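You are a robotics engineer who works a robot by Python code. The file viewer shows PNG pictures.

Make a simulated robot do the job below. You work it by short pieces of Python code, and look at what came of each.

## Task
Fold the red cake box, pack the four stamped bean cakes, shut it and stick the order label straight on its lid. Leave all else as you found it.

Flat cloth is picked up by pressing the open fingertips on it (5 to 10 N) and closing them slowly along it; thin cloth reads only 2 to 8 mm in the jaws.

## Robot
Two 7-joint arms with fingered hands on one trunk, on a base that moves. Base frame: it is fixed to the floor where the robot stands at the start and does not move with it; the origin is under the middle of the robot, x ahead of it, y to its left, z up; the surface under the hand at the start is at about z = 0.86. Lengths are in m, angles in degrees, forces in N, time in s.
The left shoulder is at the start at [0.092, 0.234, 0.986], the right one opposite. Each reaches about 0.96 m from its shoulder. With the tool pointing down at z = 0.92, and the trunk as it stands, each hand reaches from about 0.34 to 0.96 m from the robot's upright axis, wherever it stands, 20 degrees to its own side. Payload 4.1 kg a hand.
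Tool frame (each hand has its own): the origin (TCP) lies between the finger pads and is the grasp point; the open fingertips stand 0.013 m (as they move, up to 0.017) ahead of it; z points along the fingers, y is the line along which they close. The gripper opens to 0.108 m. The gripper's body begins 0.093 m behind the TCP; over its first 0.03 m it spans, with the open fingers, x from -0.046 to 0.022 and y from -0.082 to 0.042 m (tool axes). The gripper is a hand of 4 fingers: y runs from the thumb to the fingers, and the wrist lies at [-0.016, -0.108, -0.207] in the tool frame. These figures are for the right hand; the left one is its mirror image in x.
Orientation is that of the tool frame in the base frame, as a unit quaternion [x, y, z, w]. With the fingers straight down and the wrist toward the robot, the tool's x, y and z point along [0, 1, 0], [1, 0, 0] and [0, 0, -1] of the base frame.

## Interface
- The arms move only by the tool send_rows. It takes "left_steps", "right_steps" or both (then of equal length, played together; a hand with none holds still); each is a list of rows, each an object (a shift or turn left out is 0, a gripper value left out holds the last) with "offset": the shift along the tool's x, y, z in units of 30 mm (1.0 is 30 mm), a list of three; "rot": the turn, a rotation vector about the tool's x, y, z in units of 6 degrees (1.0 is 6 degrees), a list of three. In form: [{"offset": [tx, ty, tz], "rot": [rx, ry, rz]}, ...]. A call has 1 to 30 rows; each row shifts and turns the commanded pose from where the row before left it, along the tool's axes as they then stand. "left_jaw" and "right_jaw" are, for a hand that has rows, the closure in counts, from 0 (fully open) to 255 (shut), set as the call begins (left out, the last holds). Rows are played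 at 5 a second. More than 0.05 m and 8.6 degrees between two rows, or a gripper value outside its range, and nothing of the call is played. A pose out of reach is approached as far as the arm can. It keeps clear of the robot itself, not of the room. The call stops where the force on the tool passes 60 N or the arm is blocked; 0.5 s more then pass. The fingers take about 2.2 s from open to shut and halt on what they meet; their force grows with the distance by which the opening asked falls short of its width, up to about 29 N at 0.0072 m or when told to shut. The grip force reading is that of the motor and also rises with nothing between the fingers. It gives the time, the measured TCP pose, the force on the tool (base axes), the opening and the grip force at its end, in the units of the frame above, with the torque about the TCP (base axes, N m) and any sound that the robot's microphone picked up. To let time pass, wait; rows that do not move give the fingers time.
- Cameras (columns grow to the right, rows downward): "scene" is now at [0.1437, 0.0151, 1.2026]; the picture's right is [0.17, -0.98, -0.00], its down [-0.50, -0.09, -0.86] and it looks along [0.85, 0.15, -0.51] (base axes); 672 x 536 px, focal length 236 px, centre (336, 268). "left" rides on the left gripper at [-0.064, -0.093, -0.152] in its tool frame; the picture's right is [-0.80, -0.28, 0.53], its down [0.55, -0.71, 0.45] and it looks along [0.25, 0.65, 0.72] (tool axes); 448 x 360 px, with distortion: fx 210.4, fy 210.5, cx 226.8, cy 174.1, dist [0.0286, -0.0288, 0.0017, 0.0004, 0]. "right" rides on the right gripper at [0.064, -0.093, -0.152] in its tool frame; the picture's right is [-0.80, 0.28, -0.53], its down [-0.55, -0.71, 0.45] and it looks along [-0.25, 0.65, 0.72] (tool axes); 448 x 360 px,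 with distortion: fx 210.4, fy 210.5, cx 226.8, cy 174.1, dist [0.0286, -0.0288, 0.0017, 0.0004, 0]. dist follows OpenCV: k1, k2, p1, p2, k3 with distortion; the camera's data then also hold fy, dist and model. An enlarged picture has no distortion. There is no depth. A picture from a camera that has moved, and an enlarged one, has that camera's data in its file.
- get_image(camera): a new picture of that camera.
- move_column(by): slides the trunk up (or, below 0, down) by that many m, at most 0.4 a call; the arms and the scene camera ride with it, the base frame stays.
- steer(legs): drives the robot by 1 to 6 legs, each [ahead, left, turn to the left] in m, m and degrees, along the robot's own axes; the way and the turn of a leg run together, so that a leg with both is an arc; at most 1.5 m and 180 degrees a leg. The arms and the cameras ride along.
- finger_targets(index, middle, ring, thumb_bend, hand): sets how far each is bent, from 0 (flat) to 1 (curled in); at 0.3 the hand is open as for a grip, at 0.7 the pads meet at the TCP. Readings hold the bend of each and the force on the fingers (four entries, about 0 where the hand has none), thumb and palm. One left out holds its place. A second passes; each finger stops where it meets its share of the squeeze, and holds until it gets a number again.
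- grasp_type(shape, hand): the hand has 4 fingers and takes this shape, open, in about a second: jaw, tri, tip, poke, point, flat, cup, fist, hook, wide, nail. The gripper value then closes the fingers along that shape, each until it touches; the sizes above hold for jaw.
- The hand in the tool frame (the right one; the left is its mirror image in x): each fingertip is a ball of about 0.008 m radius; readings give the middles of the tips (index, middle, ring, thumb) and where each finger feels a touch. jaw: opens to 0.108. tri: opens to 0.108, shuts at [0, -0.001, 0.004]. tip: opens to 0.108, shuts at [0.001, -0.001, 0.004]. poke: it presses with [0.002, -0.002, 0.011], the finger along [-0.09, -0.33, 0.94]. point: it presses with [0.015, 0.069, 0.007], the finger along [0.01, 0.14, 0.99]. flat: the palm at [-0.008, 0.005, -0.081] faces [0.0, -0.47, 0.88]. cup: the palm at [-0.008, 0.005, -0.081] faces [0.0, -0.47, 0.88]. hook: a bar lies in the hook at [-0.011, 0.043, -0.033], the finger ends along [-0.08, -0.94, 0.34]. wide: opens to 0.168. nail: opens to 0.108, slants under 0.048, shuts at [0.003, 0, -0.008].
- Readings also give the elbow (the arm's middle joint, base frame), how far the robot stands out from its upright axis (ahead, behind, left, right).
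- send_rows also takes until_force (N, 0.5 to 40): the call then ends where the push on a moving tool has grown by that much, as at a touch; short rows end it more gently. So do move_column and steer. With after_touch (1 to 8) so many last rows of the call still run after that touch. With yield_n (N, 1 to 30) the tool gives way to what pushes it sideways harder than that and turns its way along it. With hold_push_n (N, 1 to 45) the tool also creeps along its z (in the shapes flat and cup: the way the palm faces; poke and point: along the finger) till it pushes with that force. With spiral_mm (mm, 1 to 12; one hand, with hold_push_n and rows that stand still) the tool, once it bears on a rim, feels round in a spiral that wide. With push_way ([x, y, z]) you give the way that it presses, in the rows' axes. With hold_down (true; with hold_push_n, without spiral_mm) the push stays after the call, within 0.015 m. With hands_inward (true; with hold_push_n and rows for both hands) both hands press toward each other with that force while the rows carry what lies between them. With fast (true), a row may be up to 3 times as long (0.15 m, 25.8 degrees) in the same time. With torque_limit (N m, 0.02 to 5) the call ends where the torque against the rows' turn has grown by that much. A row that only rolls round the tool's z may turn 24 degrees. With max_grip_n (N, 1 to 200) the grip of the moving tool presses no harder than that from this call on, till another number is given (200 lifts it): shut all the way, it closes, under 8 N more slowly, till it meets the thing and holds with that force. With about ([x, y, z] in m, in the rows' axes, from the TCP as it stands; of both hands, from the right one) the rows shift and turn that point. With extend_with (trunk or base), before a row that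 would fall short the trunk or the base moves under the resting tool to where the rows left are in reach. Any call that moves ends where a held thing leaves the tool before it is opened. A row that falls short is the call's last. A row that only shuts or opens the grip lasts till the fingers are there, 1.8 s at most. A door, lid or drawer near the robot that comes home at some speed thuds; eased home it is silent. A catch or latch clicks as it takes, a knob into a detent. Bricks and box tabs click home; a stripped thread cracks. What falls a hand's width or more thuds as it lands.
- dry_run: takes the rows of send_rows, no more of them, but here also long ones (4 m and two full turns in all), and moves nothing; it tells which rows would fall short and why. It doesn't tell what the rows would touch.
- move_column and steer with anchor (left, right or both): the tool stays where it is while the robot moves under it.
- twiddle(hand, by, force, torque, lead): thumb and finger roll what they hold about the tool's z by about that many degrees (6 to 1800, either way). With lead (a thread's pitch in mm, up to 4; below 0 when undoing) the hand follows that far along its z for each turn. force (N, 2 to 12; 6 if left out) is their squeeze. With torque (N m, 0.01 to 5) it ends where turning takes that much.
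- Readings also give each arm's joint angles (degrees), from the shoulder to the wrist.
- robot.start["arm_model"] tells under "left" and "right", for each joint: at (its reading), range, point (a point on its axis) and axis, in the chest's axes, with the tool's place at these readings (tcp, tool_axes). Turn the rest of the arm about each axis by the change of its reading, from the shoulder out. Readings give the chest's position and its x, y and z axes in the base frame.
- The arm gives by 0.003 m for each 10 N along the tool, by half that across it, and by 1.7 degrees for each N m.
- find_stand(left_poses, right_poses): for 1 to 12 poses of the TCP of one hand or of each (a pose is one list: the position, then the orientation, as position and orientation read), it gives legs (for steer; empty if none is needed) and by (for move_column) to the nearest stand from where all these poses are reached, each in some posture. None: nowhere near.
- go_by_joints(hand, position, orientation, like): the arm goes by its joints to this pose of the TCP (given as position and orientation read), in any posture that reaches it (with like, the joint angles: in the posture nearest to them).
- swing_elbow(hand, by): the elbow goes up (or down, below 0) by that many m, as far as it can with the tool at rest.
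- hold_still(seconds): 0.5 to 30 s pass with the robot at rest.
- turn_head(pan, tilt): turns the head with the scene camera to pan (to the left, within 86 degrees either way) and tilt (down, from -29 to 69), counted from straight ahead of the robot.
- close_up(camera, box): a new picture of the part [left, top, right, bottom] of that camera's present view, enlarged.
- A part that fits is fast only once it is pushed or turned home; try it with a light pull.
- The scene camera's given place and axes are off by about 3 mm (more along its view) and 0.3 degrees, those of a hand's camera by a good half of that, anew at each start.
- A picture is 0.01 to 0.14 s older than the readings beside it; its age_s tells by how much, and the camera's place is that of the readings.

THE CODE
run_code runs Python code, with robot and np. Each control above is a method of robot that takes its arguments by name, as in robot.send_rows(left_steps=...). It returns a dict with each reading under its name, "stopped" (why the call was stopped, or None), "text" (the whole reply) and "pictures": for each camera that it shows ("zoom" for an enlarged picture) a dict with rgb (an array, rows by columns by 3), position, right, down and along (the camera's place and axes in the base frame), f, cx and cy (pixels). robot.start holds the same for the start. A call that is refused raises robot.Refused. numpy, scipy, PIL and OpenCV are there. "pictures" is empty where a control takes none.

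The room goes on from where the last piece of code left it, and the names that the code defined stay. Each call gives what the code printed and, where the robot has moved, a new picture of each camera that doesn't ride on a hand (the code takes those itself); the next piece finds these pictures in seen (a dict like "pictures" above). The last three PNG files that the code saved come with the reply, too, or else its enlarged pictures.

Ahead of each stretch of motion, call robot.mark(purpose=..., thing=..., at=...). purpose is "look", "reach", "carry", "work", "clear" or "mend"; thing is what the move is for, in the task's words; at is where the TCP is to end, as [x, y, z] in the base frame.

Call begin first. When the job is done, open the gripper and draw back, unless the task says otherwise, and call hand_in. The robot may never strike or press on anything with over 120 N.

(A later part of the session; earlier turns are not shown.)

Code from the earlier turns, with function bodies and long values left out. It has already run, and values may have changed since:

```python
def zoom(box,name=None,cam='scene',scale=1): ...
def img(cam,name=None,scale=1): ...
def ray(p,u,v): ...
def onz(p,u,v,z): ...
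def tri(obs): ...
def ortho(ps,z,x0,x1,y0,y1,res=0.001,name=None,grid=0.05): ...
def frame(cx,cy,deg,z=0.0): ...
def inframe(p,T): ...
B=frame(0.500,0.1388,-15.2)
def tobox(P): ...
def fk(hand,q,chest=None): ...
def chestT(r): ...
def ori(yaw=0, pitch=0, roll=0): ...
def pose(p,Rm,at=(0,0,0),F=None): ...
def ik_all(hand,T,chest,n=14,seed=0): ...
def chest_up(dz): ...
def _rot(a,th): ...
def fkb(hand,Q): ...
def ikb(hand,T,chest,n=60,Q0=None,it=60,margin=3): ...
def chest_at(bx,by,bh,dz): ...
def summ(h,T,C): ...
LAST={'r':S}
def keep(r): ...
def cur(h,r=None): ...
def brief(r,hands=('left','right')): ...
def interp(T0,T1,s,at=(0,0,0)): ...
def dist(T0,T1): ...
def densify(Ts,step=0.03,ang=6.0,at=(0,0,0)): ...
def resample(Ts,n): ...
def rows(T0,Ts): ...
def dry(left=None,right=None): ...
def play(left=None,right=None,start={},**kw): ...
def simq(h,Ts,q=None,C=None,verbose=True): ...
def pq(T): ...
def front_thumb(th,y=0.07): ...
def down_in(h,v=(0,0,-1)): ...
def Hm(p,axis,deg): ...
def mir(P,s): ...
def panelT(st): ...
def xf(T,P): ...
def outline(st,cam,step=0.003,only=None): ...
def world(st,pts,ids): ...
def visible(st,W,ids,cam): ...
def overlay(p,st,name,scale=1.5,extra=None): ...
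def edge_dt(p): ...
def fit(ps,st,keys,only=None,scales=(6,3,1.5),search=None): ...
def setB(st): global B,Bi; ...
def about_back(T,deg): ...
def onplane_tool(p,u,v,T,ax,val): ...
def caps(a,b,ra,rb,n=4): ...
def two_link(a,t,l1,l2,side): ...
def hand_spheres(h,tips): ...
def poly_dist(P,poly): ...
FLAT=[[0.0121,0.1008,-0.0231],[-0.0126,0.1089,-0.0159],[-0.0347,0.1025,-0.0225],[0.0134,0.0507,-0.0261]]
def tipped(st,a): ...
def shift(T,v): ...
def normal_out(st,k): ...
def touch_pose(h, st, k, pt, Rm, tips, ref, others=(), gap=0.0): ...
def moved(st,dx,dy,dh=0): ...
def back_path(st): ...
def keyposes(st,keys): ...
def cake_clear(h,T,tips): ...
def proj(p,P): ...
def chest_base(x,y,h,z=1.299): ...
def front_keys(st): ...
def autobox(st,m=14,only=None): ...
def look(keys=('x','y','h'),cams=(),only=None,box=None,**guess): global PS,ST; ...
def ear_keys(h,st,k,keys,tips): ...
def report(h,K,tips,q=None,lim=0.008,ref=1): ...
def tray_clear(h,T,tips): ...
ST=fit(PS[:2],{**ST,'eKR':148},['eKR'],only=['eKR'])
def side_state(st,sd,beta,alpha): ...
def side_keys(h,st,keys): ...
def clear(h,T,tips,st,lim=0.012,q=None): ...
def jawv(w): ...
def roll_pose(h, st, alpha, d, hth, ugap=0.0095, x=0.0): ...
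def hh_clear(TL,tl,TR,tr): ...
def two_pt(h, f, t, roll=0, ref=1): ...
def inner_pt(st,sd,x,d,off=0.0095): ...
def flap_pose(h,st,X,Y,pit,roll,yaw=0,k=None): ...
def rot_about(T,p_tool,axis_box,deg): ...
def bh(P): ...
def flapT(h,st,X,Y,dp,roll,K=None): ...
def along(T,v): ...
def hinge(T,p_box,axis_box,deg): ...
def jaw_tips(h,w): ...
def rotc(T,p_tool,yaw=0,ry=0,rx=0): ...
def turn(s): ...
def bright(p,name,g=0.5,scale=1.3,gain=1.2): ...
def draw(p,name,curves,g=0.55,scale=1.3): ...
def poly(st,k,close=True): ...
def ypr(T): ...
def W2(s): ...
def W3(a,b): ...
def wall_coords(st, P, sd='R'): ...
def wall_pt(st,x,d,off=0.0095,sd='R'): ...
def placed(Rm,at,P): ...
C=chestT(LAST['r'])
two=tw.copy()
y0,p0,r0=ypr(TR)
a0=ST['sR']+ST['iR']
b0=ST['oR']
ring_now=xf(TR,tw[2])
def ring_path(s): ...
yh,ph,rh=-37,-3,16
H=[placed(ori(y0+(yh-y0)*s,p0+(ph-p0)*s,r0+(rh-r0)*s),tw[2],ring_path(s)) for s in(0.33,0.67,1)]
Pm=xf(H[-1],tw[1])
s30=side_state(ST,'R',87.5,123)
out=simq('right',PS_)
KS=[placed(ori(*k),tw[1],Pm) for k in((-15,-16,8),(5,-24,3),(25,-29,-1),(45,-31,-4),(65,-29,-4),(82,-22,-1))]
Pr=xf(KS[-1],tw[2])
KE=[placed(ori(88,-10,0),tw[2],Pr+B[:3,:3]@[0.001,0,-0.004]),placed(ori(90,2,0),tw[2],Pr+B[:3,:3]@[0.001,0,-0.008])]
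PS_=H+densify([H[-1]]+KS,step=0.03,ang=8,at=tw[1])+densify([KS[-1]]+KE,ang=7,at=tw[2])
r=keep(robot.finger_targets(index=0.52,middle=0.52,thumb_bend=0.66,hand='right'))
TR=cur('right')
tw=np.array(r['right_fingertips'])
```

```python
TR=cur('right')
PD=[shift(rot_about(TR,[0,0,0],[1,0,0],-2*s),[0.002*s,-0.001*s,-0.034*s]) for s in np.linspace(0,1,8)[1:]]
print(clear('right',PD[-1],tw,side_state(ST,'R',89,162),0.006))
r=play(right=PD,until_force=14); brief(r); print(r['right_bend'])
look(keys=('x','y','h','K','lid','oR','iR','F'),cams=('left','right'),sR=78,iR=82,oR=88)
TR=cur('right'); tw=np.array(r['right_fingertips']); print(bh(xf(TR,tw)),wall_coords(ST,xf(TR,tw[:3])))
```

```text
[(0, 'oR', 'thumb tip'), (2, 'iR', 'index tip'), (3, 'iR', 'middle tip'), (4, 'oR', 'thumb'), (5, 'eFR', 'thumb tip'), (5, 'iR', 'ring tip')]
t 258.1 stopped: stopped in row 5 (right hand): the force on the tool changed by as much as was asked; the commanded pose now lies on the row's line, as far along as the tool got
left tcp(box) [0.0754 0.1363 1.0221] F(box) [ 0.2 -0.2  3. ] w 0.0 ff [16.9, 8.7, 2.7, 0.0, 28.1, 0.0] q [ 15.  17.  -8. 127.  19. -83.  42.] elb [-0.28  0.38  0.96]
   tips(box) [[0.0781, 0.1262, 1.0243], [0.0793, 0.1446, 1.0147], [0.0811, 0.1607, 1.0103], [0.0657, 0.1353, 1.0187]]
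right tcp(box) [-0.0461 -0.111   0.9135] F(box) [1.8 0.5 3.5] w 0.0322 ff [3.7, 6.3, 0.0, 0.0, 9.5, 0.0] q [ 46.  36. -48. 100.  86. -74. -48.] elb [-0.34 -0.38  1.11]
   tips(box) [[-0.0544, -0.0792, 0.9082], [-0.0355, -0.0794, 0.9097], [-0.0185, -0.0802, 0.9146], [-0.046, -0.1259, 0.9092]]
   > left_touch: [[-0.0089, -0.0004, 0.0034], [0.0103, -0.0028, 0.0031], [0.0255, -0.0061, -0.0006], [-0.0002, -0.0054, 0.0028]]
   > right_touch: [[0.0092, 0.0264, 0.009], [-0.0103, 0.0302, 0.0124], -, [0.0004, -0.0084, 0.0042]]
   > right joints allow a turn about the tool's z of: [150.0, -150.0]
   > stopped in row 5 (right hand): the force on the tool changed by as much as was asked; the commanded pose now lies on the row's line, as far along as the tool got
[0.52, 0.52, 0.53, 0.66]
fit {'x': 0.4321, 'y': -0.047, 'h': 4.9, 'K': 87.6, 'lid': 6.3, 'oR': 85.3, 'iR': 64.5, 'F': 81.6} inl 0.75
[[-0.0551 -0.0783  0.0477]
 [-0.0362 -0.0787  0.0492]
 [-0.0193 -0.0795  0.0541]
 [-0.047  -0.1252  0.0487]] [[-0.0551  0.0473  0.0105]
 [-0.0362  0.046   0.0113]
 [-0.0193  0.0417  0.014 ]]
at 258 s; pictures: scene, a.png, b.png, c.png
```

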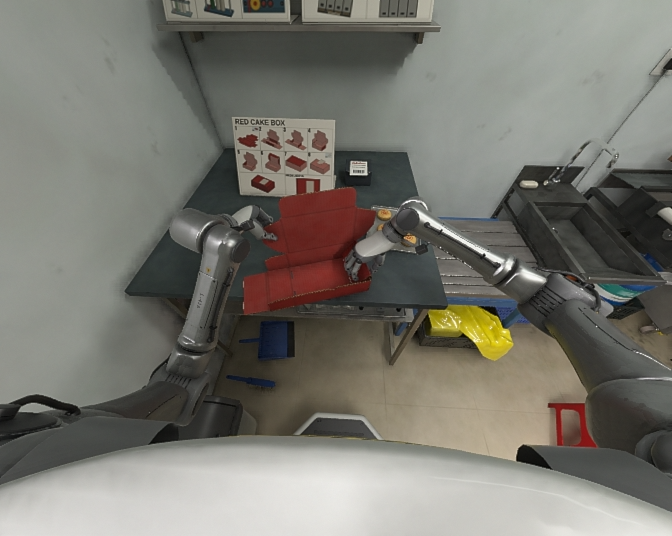

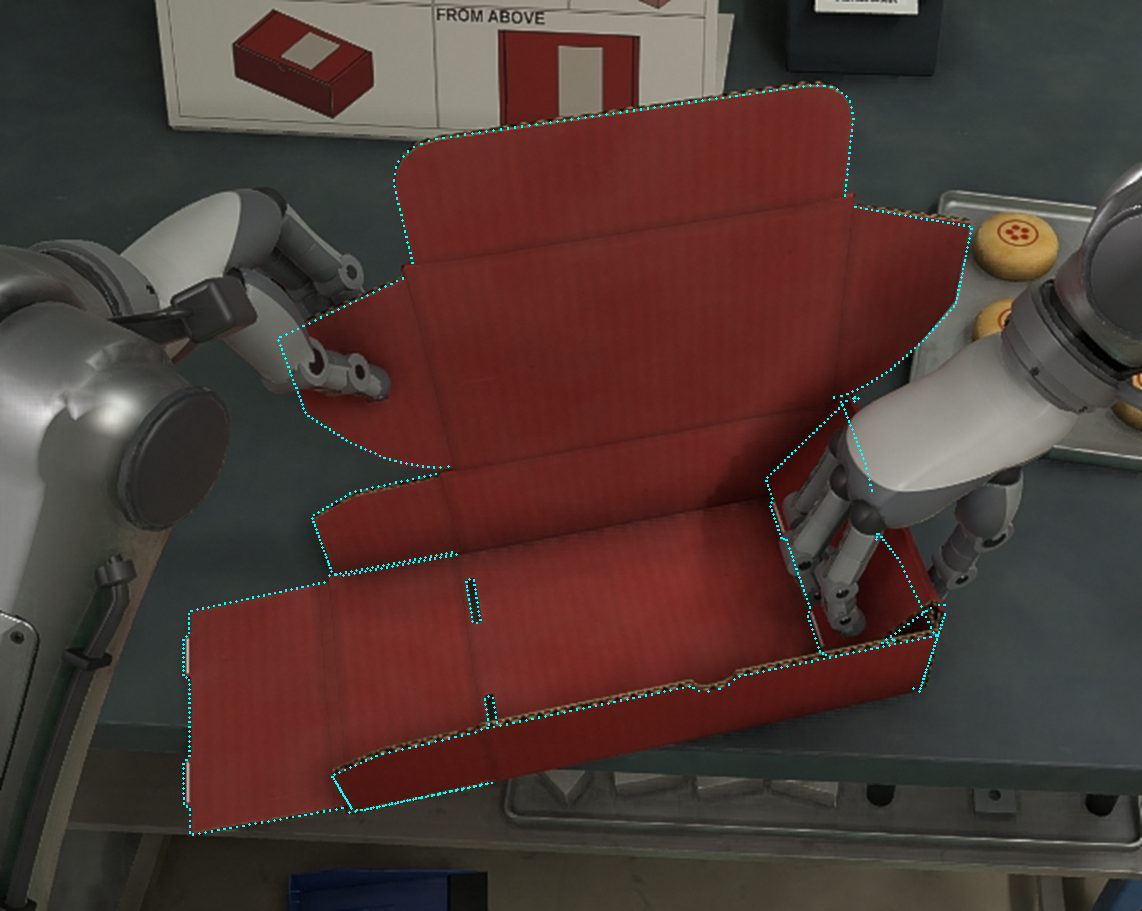

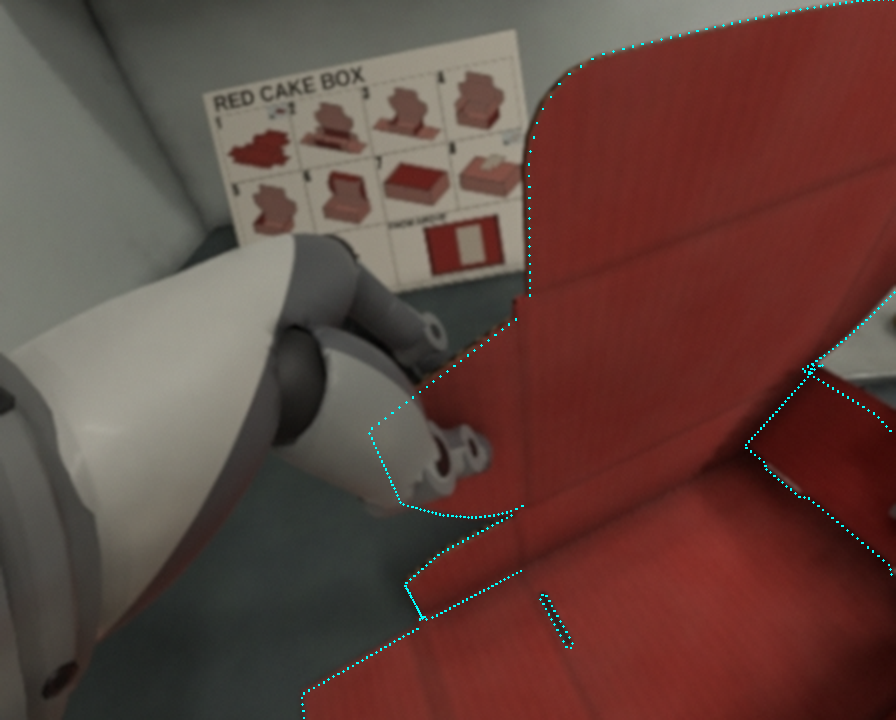

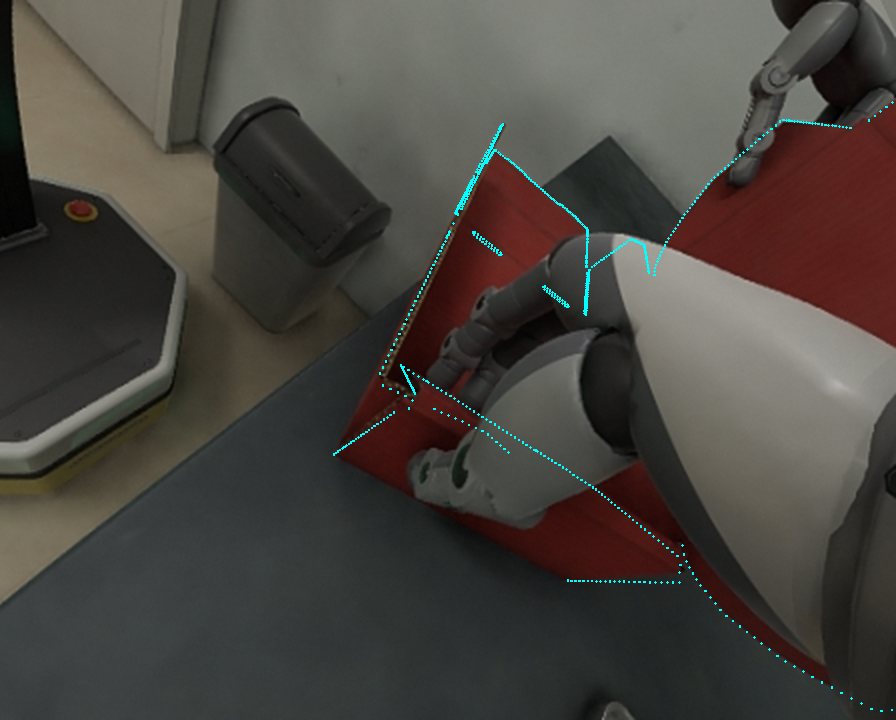

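```python
TL=cur('left')
robot.mark(purpose='work',thing='back wall and right side wall of the red cake box',at=cur('right')[:3,3].tolist())
r=play(left=[shift(TL,[-0.002,0,0.001]),shift(TL,[-0.004,0,0.002])])
TR=cur('right')
r=play(right=[TR]*9,hold_push_n=15,push_way=down_in('right',(0,0.33,-1)),hold_down=True); brief(r); print(r['right_bend'])
look(keys=('x','y','h','K','lid','oR','iR','F'),cams=('left','right'),sR=70,iR=70,oR=89)
```

```text
t 261.5 stopped: None
left tcp(box) [0.0707 0.1365 1.0243] F(box) [ 0.3  1.7 -0.8] w 0.0 ff [14.9, 11.2, 2.5, 0.0, 28.3, 0.1] q [ 15.  17.  -8. 128.  19. -83.  42.] elb [-0.28  0.38  0.95]
   tips(box) [[0.0734, 0.1264, 1.0265], [0.0744, 0.1414, 1.0174], [0.0737, 0.1603, 1.0116], [0.0612, 0.1353, 1.0199]]
right tcp(box) [-0.0478 -0.1082  0.904 ] F(box) [-0.5 -4.3 12.2] w 0.035 ff [1.9, 5.9, 0.1, 0.0, 9.1, 0.0] q [ 45.  35. -48. 100.  85. -74. -48.] elb [-0.35 -0.38  1.1 ]
   tips(box) [[-0.0559, -0.0755, 0.9005], [-0.0378, -0.0751, 0.8998], [-0.02, -0.0775, 0.9049], [-0.0473, -0.1245, 0.8987]]
   > left_mean force: [0.76, 1.37, -1.08]
   > left_touch: [[-0.0104, -0.0008, 0.0033], [0.0068, -0.0033, 0.0033], [0.0258, -0.0061, -0.0015], [-0.0003, -0.0051, 0.003]]
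   > right_mean force: [-0.28, -3.0, 8.76]
   > right_touch: [[0.009, 0.0264, 0.0084], [-0.0101, 0.0303, 0.0114], -, [-0.0008, -0.0113, 0.0054]]
   > right joints allow a turn about the tool's z of: [150.0, -150.0]
[0.52, 0.51, 0.53, 0.68]
fit {'x': 0.4295, 'y': -0.0471, 'h': 5.3, 'K': 87.8, 'lid': 6.8, 'oR': 88.6, 'iR': 74.3, 'F': 82.4} inl 0.73
at 262 s; pictures: scene, a.png, b.png, c.png
```

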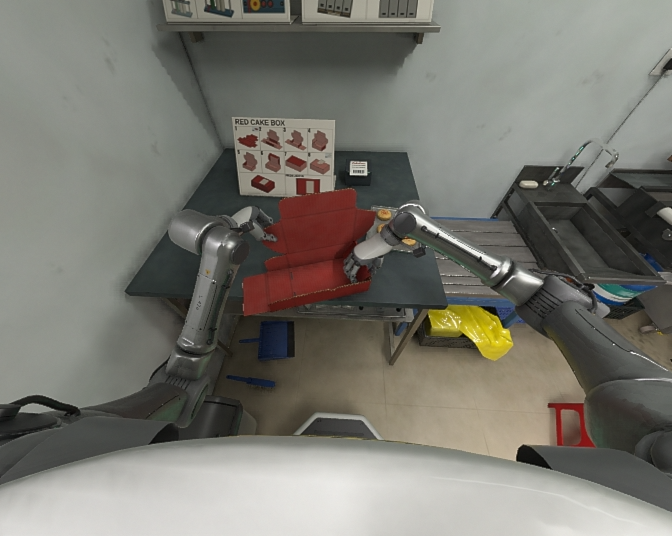

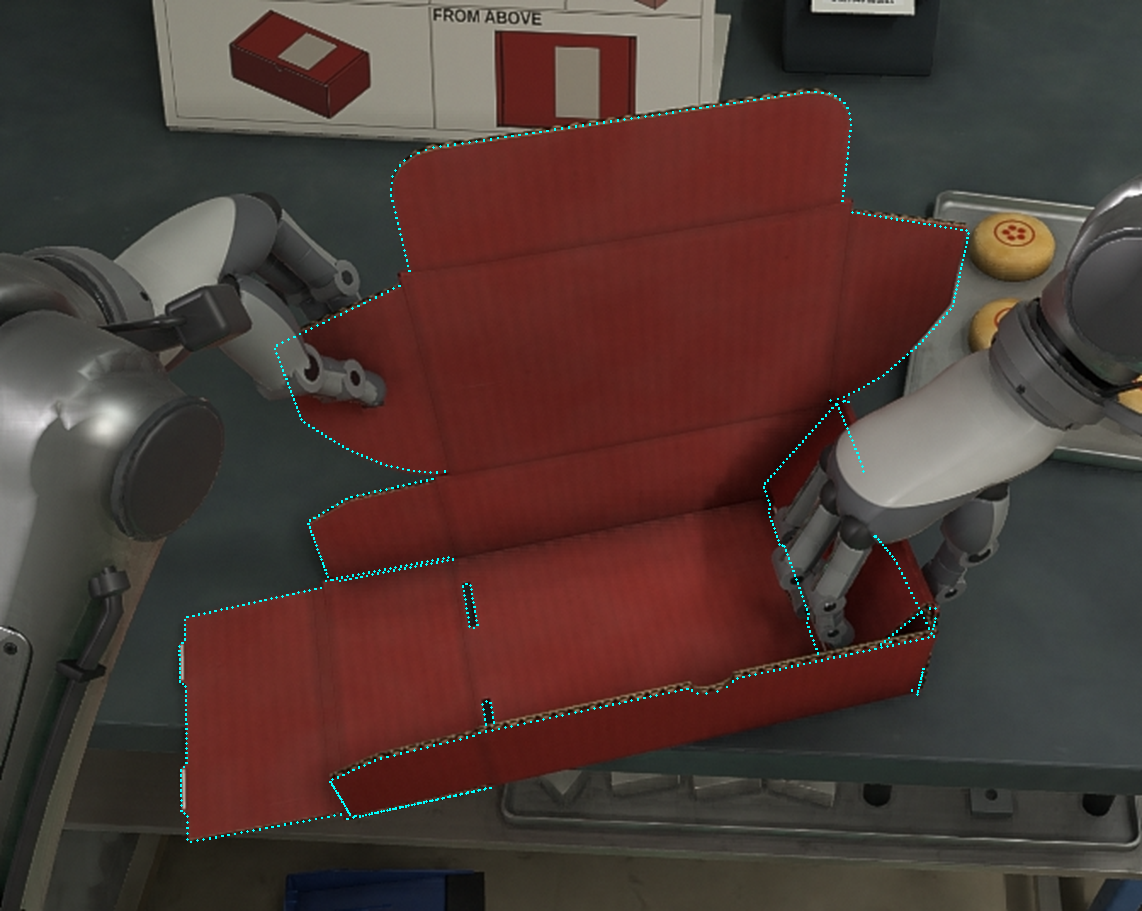

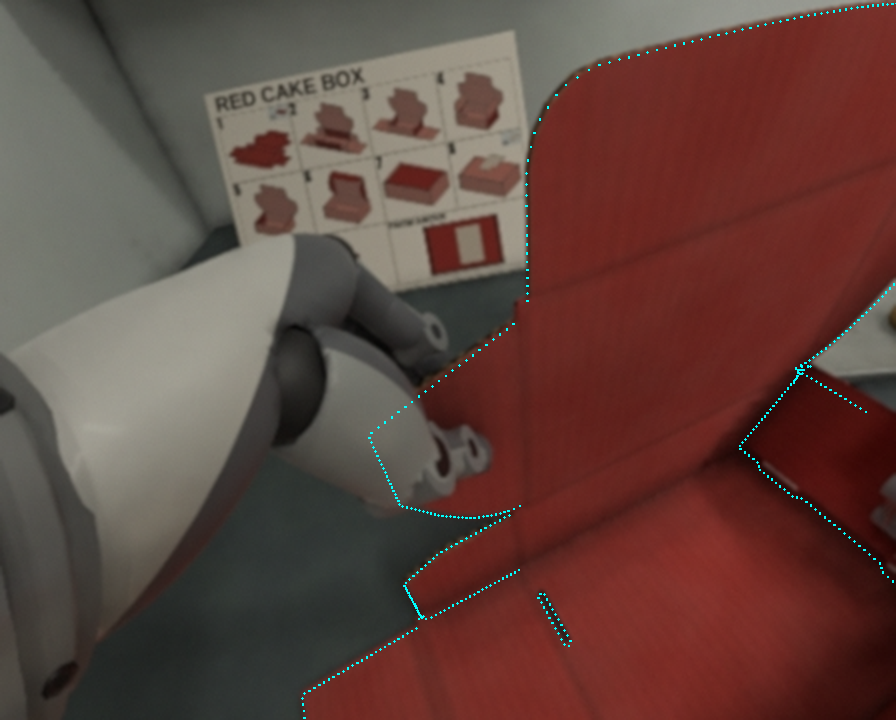

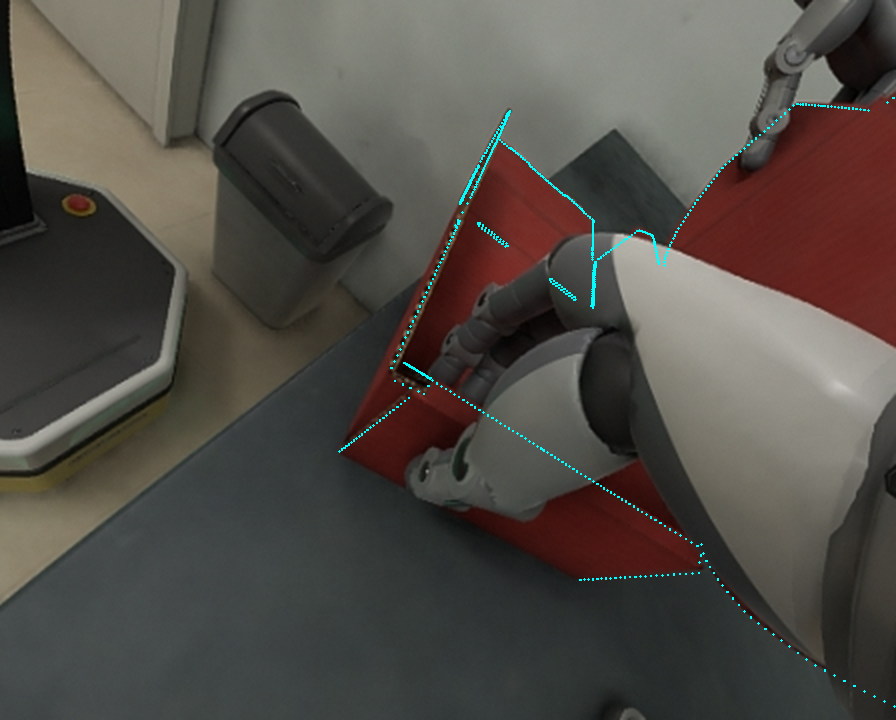

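```python
TL=cur('left')
robot.mark(purpose='clear',thing='left lid flap of the red cake box',at=TL[:3,3].tolist())
r=play(left=[TL],left_jaw=jawv(0.05)); brief(r)
look(keys=('x','y','h','K','lid','oR','iR','F','dL'),cams=('left','right'))
```

```text
t 263.5 stopped: None
left tcp(box) [0.0753 0.135  1.0242] F(box) [ 0.4  0.3 -0.7] w 0.0507 ff [0.0, 0.0, 0.0, 0.0, 0.0, 0.0] q [ 15.  17.  -8. 128.  19. -83.  42.] elb [-0.27  0.38  0.95]
   tips(box) [[0.1051, 0.1209, 1.0306], [0.1101, 0.1376, 1.0224], [0.113, 0.1539, 1.0177], [0.0431, 0.1412, 1.0144]]
right tcp(box) [-0.0459 -0.1067  0.9027] F(box) [ 0.1 -4.4 13.8] w 0.0343 ff [3.5, 5.5, 0.1, 0.1, 10.4, 0.0] q [ 45.  35. -48. 100.  85. -74. -49.] elb [-0.34 -0.37  1.1 ]
   tips(box) [[-0.0532, -0.0752, 0.8993], [-0.0348, -0.0749, 0.8998], [-0.0179, -0.0762, 0.9037], [-0.0455, -0.123, 0.8974]]
   > left_mean force: [0.61, 0.56, -0.33]
   > right_mean force: [-0.62, -4.41, 12.4]
   > right_touch: [[0.0085, 0.0271, 0.0068], [-0.0125, 0.0291, 0.011], -, [-0.0003, -0.0106, 0.0049]]
   > left joints allow a turn about the tool's z of: [240.0, -50.0]
fit {'x': 0.4305, 'y': -0.047, 'h': 5.7, 'K': 81.0, 'lid': 4.2, 'oR': 89.8, 'iR': 79.0, 'F': 82.2, 'dL': 3.0} inl 0.70
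at 264 s; pictures: scene, a.png, b.png, c.png
```

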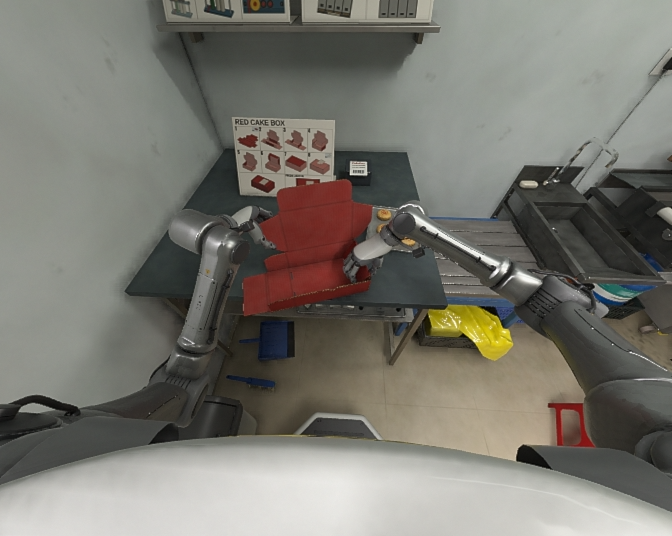

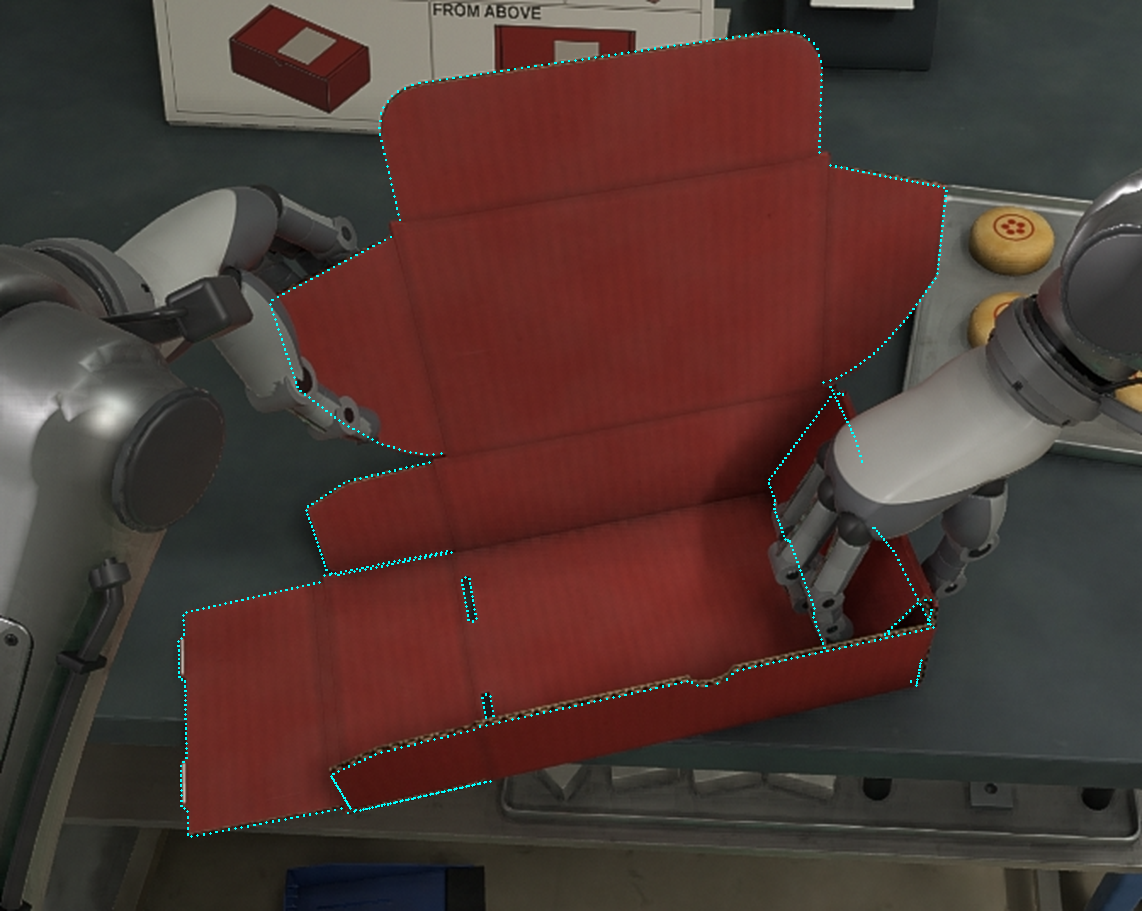

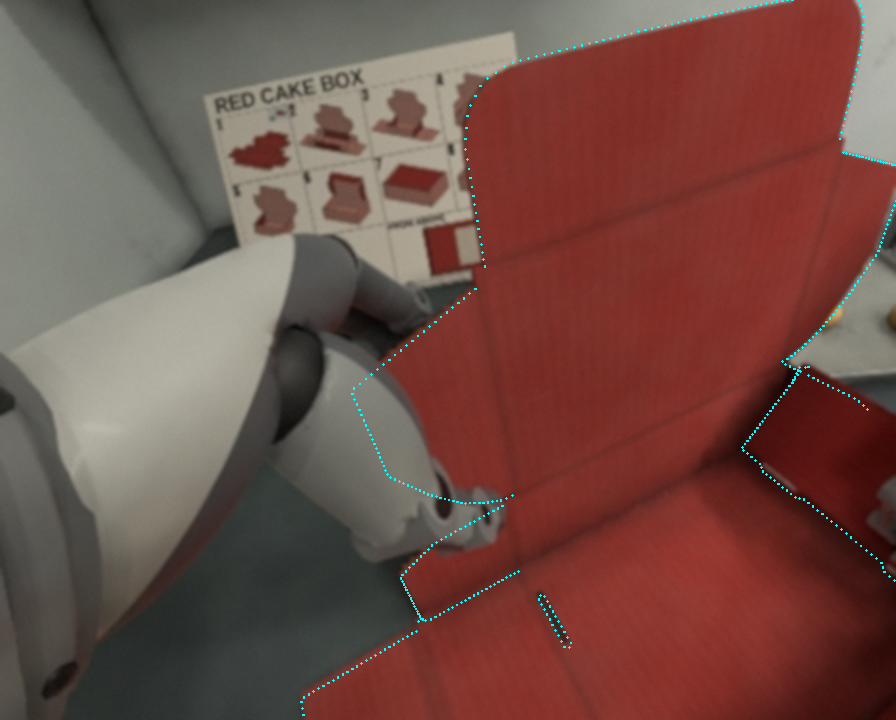

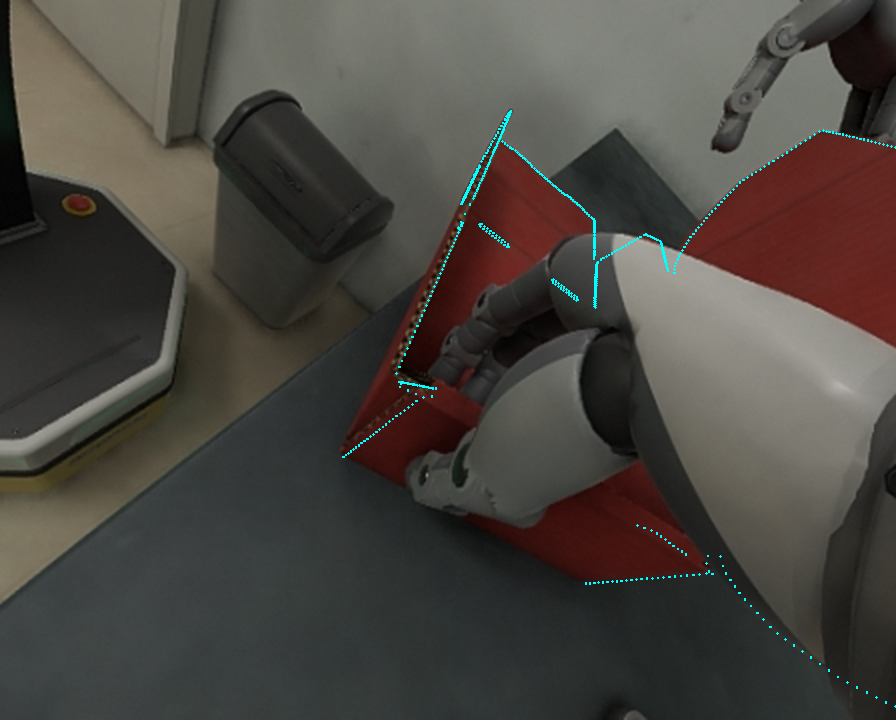

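```python
robot.mark(purpose='work',thing='back wall and right inner wall of the red cake box',at=cur('right')[:3,3].tolist())
r=play(left=[cur('left')],left_jaw=255,max_grip_n=12); brief(r,('left',))
r=keep(robot.finger_targets(index=0.72,middle=0.72,ring=0.72,hand='right')); brief(r); print(r['right_bend'])
look(keys=('x','y','h','K','lid','oR','iR','F','dL'),cams=('left','right'),K=87,lid=6,sR=70,iR=85)
```

```text
t 266.2 stopped: None
left tcp(box) [0.0753 0.1345 1.024 ] F(box) [-0.6 -0.1 -0.7] w 0.0 ff [2.9, 3.8, 0.2, 0.0, 6.7, 0.1] q [ 15.  17.  -8. 128.  19. -83.  42.] elb [-0.27  0.38  0.95]
   tips(box) [[0.0821, 0.124, 1.0257], [0.0826, 0.1398, 1.0162], [0.0842, 0.1572, 1.0114], [0.0676, 0.1337, 1.0202]]
   > left_mean force: [0.16, 0.05, -0.11]
   > left_touch: [[-0.0083, 0.0042, 0.0032], [0.0096, 0.0, 0.0044], -, [0.0005, -0.0009, 0.0031]]
   > right_mean force: [-0.29, -4.55, 13.43]
   > right_touch: [[0.0089, 0.0267, 0.0065], [-0.0123, 0.0293, 0.0111], -, [-0.0002, -0.0107, 0.0051]]
   > left joints allow a turn about the tool's z of: [240.0, -50.0]
t 267.5 stopped: None
left tcp(box) [0.0754 0.1346 1.0238] F(box) [-0.5 -1.4 -0.3] w 0.0 ff [4.8, 5.0, 1.2, 0.0, 10.7, 0.1] q [ 15.  17.  -8. 127.  19. -83.  42.] elb [-0.27  0.38  0.95]
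   tips(box) [[0.0832, 0.1248, 1.0255], [0.0821, 0.1395, 1.0169], [0.0829, 0.1567, 1.0112], [0.0677, 0.1338, 1.0201]]
right tcp(box) [-0.0473 -0.1055  0.9016] F(box) [-0.5 -0.7 13.5] w 0.0326 ff [4.5, 6.1, 10.9, 0.0, 20.3, 0.0] q [ 45.  35. -48. 100.  85. -74. -49.] elb [-0.35 -0.37  1.1 ]
   tips(box) [[-0.0561, -0.0769, 0.8961], [-0.0372, -0.0774, 0.8959], [-0.0174, -0.0819, 0.9002], [-0.0469, -0.1246, 0.897]]
   > left_mean force: [0.49, -1.18, -0.27]
   > left_touch: [[-0.0088, 0.0033, 0.0029], [0.0081, -0.0005, 0.0039], [0.026, -0.0034, 0.0006], [0.0, -0.0022, 0.003]]
   > right_mean force: [-0.51, -0.07, 13.01]
   > right_touch: [[0.0097, 0.0234, 0.0095], [-0.0082, 0.0239, 0.0109], [-0.0312, 0.0216, 0.0061], [-0.0016, -0.0132, 0.004]]
[0.54, 0.54, 0.57, 0.65]
fit {'x': 0.4301, 'y': -0.0464, 'h': 5.5, 'K': 87.7, 'lid': 4.9, 'oR': 88.3, 'iR': 82.8, 'F': 82.2, 'dL': 2.7} inl 0.75
at 267 s; pictures: scene, a.png, b.png, c.png
```

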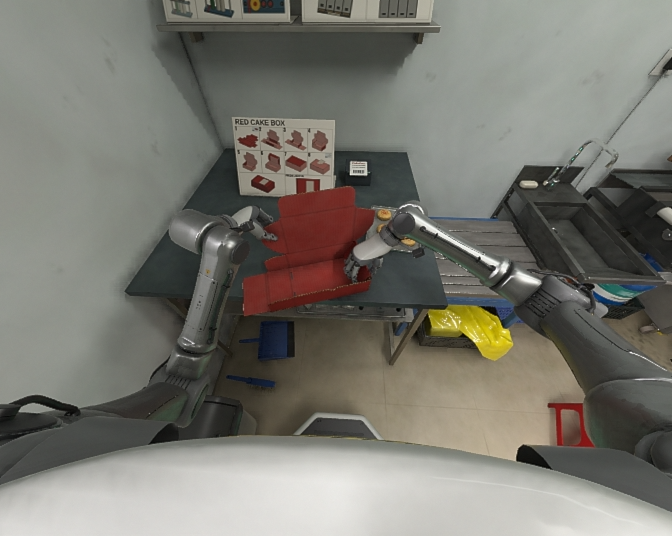

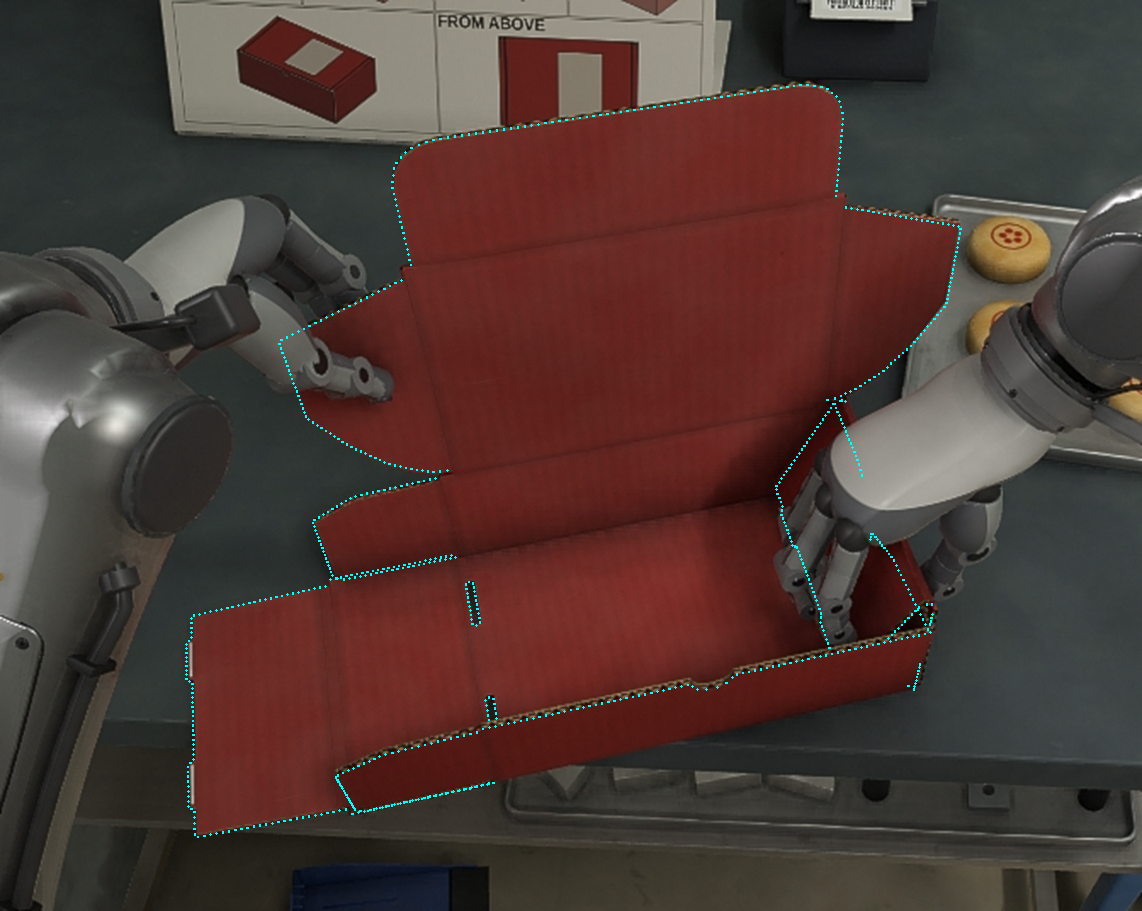

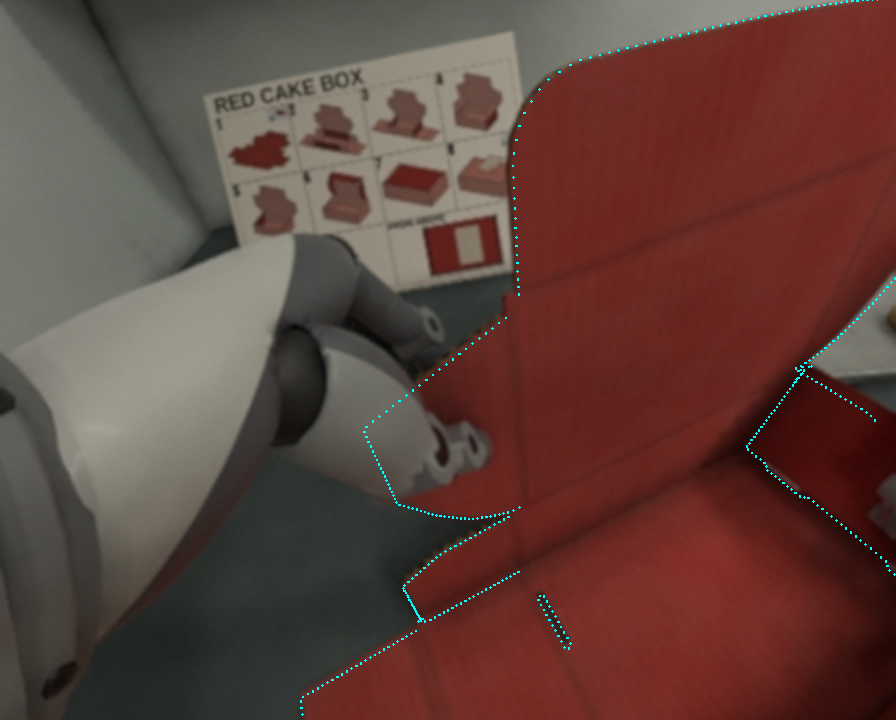

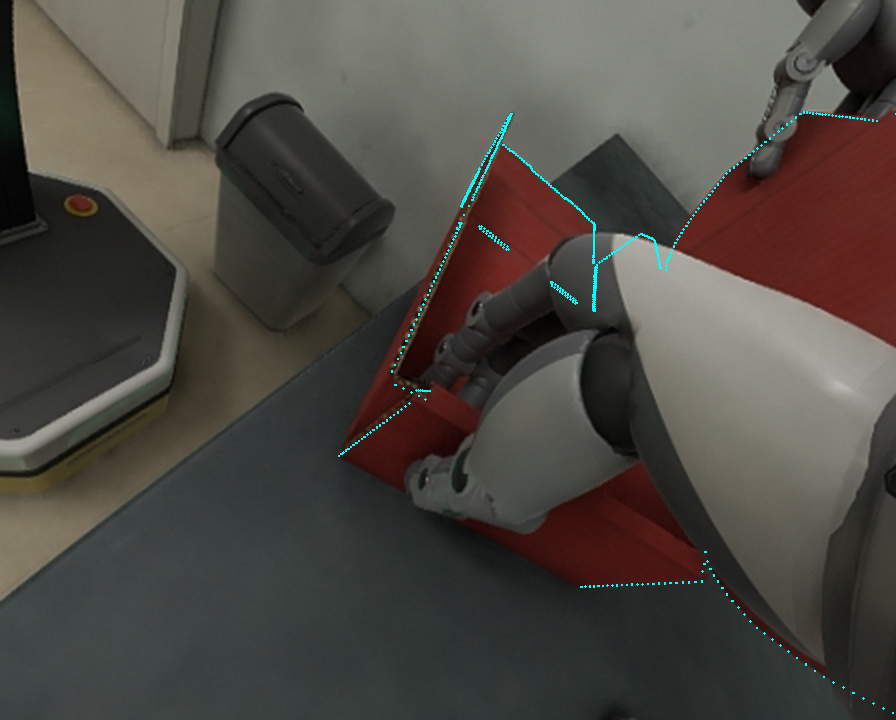

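```python
print(FLAT)
FL_=np.array(FLAT)*[-1,1,1]
sE={**ST,'K':81.5,'lid':4,'dL':3,'F':82.2}
kb=[(0,.054,.043,94,4,0),(22,.058,.04,93,3,0),(45,.058,.038,87,1,0),(68,.058,.036,78,0,1),(90,.058,.036,70,-3,1),(112,.058,.036,64,-5,1),(135,.058,.036,60,-5,1),(148,.058,.036,58,-5,1)]
KB=ear_keys('left',sE,'eKL',kb,FL_); q=report('left',KB,FL_,lim=0.01)
kf=[(0,.056,.042,62,-5,2),(22,.056,.042,66,-5,2),(45,.056,.042,72,-5,2),(68,.056,.042,80,-5,1),(90,.056,.042,86,-5,1),(112,.056,.042,88,-5,0),(130,.056,.042,90,-5,0),(148,.056,.042,92,-5,0)]
sE2={**sE,'eKL':80}
KF=ear_keys('left',sE2,'eFL',kf,FL_); q=report('left',KF,FL_,q=q,lim=0.01)
TRc=cur('right'); trc=np.array(LAST['r']['right_fingertips'])
print([hh_clear(k[1],FL_,TRc,trc)[0] for k in KB+KF])
```

```text
[[0.0121, 0.1008, -0.0231], [-0.0126, 0.1089, -0.0159], [-0.0347, 0.1025, -0.0225], [0.0134, 0.0507, -0.0261]]
0 (2, ('eKL', 'index')) [0.119 0.159 0.895] [[26.0, 47.0, -18.0, 87.0, 87.0, -77.0, -60.0]] [(0, 'eKL', 'index'), (2, 'eKL', 'index tip')]
22 (0, None) [0.094 0.163 0.895] [[21.0, 49.0, -18.0, 94.0, 86.0, -76.0, -56.0]] [(0, 'eKL', 'index tip'), (1, 'eKL', 'index')]
45 (0, None) [0.074 0.156 0.896] [[16.0, 50.0, -18.0, 105.0, 79.0, -72.0, -43.0]] [(0, 'eKL', 'index tip'), (3, 'eKL', 'index')]
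68 (0, None) [0.033 0.146 0.904] [[8.0, 51.0, -18.0, 120.0, 67.0, -68.0, -25.0]] [(0, 'eKL', 'middle tip'), (2, 'eKL', 'index tip'), (5, 'eKL', 'middle'), (7, 'eKL', 'index')]
90 (0, None) [0.025 0.125 0.905] [[8.0, 48.0, -22.0, 127.0, 55.0, -72.0, -8.0]] [(0, 'eKL', 'middle tip'), (5, 'eKL', 'index tip'), (6, 'eKL', 'middle'), (10, 'eKL', 'index')]
112 (0, None) [0.026 0.103 0.905] [[10.0, 44.0, -26.0, 129.0, 46.0, -77.0, 2.0]] [(0, 'eKL', 'middle tip'), (6, 'eKL', 'middle'), (8, 'eKL', 'ring tip'), (10, 'eKL', 'index tip')]
135 (0, None) [0.035 0.081 0.903] [[12.0, 40.0, -28.0, 128.0, 40.0, -79.0, 7.0]] [(0, 'eKL', 'middle tip'), (1, 'eKL', 'ring tip'), (7, 'eKL', 'middle'), (7, 'eKL', 'ring')]
148 (4, ('eKL', 'ring tip')) [0.041 0.073 0.902] [[13.0, 39.0, -29.0, 127.0, 38.0, -80.0, 10.0]] [(1, 'eKL', 'ring tip'), (4, 'eKL', 'middle tip'), (7, 'eKL', 'ring')]
0 (0, None) [-0.109  0.156  0.894] [] [(0, 'eFL', 'ring tip'), (2, 'eFL', 'ring')]
22 (0, None) [-0.088  0.157  0.897] [] [(0, 'eFL', 'ring tip'), (3, 'eFL', 'ring')]
45 (0, None) [-0.069  0.149  0.899] [[-4.0, 53.0, -22.0, 140.0, 50.0, -71.0, -5.0]] [(0, 'eFL', 'ring tip'), (4, 'eFL', 'ring'), (5, 'eFL', 'middle tip'), (10, 'eFL', 'middle')]
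68 (0, None) [-0.035  0.145  0.909] [[5.0, 56.0, -22.0, 132.0, 63.0, -70.0, -15.0]] [(0, 'eFL', 'middle tip'), (3, 'eFL', 'ring tip'), (5, 'eFL', 'middle'), (8, 'eFL', 'ring')]
90 (0, None) [-0.027  0.125  0.91 ] [[11.0, 55.0, -25.0, 128.0, 67.0, -72.0, -21.0]] [(0, 'eFL', 'middle tip'), (6, 'eFL', 'index tip'), (6, 'eFL', 'middle'), (8, 'eFL', 'ring tip'), (10, 'eKL', 'ring tip')]
112 (0, None) [-0.003  0.097  0.902] [[17.0, 52.0, -28.0, 122.0, 68.0, -73.0, -23.0]] [(-5, 'eKL', 'ring'), (0, 'eFL', 'index tip'), (4, 'eFL', 'index'), (5, 'eFL', 'middle tip'), (9, 'eFL', 'middle'), (9, 'eKL', 'middle')]
130 (0, None) [-0.009  0.079  0.901] [[18.0, 50.0, -30.0, 121.0, 67.0, -73.0, -24.0]] [(0, 'eFL', 'index tip'), (4, 'eFL', 'index'), (7, 'eKL', 'ring')]
148 (0, None) [-0.021  0.065  0.899] [[19.0, 49.0, -31.0, 122.0, 66.0, -74.0, -24.0]] [(0, 'eFL', 'index tip'), (3, 'eFL', 'index')]
[0.243, 0.237, 0.221, 0.194, 0.168, 0.144, 0.125, 0.119, 0.212, 0.206, 0.195, 0.186, 0.166, 0.144, 0.126, 0.111]
at 267 s; pictures: none, as the robot has not moved
```

```python
JO=jaw_tips('left',0.108)
for pit in(10,14):
    kb=[(0,.056,.048,90,pit,0),(22,.06,.047,88,pit,0),(45,.06,.046,80,pit,0),(68,.06,.045,70,pit,1),(90,.058,.044,60,pit,1),(112,.058,.044,50,pit,1),(135,.058,.044,42,pit,1),(148,.058,.044,38,pit,1)]
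    KB=ear_keys('left',sE,'eKL',kb,JO); q=report('left',KB,JO,lim=0.012); print()
# two-contact hold
sH={**sE,'eKL':82}
Ts=panelT(sH); apex=xf(Ts['eKL'],[0.146,0.163,0]); print('apex',bh(apex))
TW=JO.copy(); TW[:3,1]=0.072; TW[:3,2]-=0.005; TW[3]=[0.007,-0.072,-0.003]
gro=(TW[0]+TW[1])/2
for y_,p_ in((14,8),(14,11)):
    T=placed(ori(y_,p_,0),gro,apex+[0,0,0.004]); Q,el=ikb('left',T,C,Q0=[LAST['r']['left_joint angles']])
    print(bh(xf(T,TW)).tolist(),Q.round().tolist(),clear('left',T,TW,sH,0.015,q=Q[0] if len(Q) else None),hh_clear(T,TW,TRc,trc))
```

```text
0 (3, ('eKL', 'index')) [0.115 0.171 0.906] [[24.0, 47.0, -17.0, 93.0, 89.0, -72.0, -54.0]] [(0, 'eKL', 'index'), (3, 'eKL', 'index tip')]
22 (1, ('eKL', 'index')) [0.09  0.175 0.909] [[19.0, 49.0, -15.0, 101.0, 87.0, -70.0, -49.0]] [(0, 'eKL', 'index'), (1, 'eKL', 'index tip')]
45 (0, None) [0.067 0.167 0.911] [[13.0, 49.0, -15.0, 111.0, 78.0, -64.0, -35.0]] [(0, 'eKL', 'index tip'), (1, 'eKL', 'index')]
68 (12, ('eKL', 'index tip')) [0.037 0.158 0.912] [[5.0, 48.0, -17.0, 123.0, 62.0, -59.0, -17.0]] [(0, 'eKL', 'index tip'), (3, 'eKL', 'index'), (12, 'eKL', 'middle')]
90 (8, ('eKL', 'index tip')) [0.026 0.133 0.913] [[3.0, 41.0, -20.0, 128.0, 43.0, -62.0, -1.0]] [(0, 'eKL', 'index tip'), (3, 'eKL', 'index'), (8, 'eKL', 'middle'), (8, 'eKL', 'middle tip')]
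112 (4, ('eKL', 'index tip')) [0.025 0.106 0.913] [[3.0, 32.0, -24.0, 130.0, 26.0, -68.0, 10.0]] [(0, 'eKL', 'index tip'), (4, 'eKL', 'index'), (4, 'eKL', 'middle tip'), (5, 'eKL', 'middle'), (10, 'eKL', 'ring tip')]
135 (0, None) [0.036 0.081 0.911] [[5.0, 25.0, -27.0, 127.0, 13.0, -72.0, 17.0]] [(0, 'eKL', 'middle tip'), (1, 'eKL', 'index tip'), (2, 'eKL', 'middle'), (2, 'eKL', 'ring tip'), (5, 'eKL', 'index'), (5, 'eKL', 'ring'), (6, 'eFL', 'thumb')]
148 (1, ('eKL', 'ring tip')) [0.044 0.072 0.91 ] [[6.0, 21.0, -29.0, 125.0, 8.0, -74.0, 20.0]] [(0, 'eKL', 'ring tip'), (1, 'eKL', 'middle tip'), (3, 'eKL', 'middle'), (3, 'eKL', 'ring'), (4, 'eKL', 'index tip'), (8, 'eFL', 'thumb'), (9, 'eKL', 'index')]

0 (3, ('eKL', 'index')) [0.115 0.171 0.906] [[23.0, 47.0, -15.0, 91.0, 93.0, -71.0, -58.0]] [(0, 'eKL', 'index'), (3, 'eKL', 'index tip'), (12, 'table', 'thumb tip')]
22 (0, None) [0.089 0.174 0.909] [[18.0, 49.0, -14.0, 99.0, 91.0, -68.0, -53.0]] [(0, 'eKL', 'index'), (0, 'eKL', 'index tip')]
45 (0, None) [0.067 0.167 0.912] [[11.0, 49.0, -14.0, 110.0, 82.0, -60.0, -39.0]] [(0, 'eKL', 'index tip'), (1, 'eKL', 'index')]
68 (12, ('eKL', 'index tip')) [0.037 0.158 0.912] [[3.0, 48.0, -16.0, 122.0, 65.0, -55.0, -21.0]] [(0, 'eKL', 'index tip'), (4, 'eKL', 'index')]
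90 (8, ('eKL', 'index tip')) [0.026 0.133 0.913] [[1.0, 41.0, -19.0, 128.0, 44.0, -57.0, -4.0]] [(0, 'eKL', 'index tip'), (4, 'eKL', 'index'), (8, 'eKL', 'middle tip'), (9, 'eKL', 'middle')]
112 (4, ('eKL', 'index tip')) [0.025 0.106 0.913] [[0.0, 31.0, -23.0, 129.0, 25.0, -63.0, 7.0]] [(0, 'eKL', 'index tip'), (4, 'eKL', 'middle tip'), (5, 'eKL', 'index'), (6, 'eKL', 'middle'), (11, 'eKL', 'ring tip'), (12, 'eFL', 'thumb')]
135 (0, None) [0.036 0.081 0.911] [[2.0, 22.0, -26.0, 127.0, 12.0, -67.0, 13.0]] [(0, 'eKL', 'middle tip'), (1, 'eKL', 'index tip'), (2, 'eFL', 'thumb'), (2, 'eKL', 'middle'), (2, 'eKL', 'ring tip'), (6, 'eKL', 'index'), (6, 'eKL', 'ring')]
148 (0, None) [0.045 0.071 0.91 ] [[3.0, 18.0, -27.0, 125.0, 6.0, -68.0, 16.0]] [(0, 'eKL', 'middle tip'), (0, 'eKL', 'ring tip'), (2, 'eKL', 'middle'), (3, 'eFL', 'thumb'), (3, 'eKL', 'ring'), (4, 'eKL', 'index tip'), (8, 'eKL', 'index')]

apex [0.0407 0.1221 0.0752]
[[0.043, 0.1129, 0.0792], [0.0384, 0.1313, 0.0792], [0.0335, 0.1487, 0.0832], [-0.0995, 0.0939, 0.0611]] [[10.0, 4.0, -36.0, 117.0, -34.0, -103.0, 57.0]] [(0, 'eKL', 'index tip'), (1, 'eKL', 'middle tip'), (3, 'F', 'thumb'), (5, 'F', 'thumb tip'), (6, 'eKL', 'index'), (7, 'eKL', 'middle')] (0.108, 'camera', 'palm')
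[[0.043, 0.1129, 0.0792], [0.0384, 0.1313, 0.0792], [0.0333, 0.1486, 0.0831], [-0.0984, 0.0941, 0.0537]] [[9.0, 3.0, -37.0, 116.0, -38.0, -100.0, 57.0]] [(0, 'eKL', 'index tip'), (1, 'eKL', 'middle tip'), (3, 'F', 'thumb'), (4, 'F', 'thumb tip'), (6, 'eKL', 'index'), (7, 'eKL', 'middle')] (0.105, 'camera', 'index')
at 267 s; pictures: none, as the robot has not moved
```

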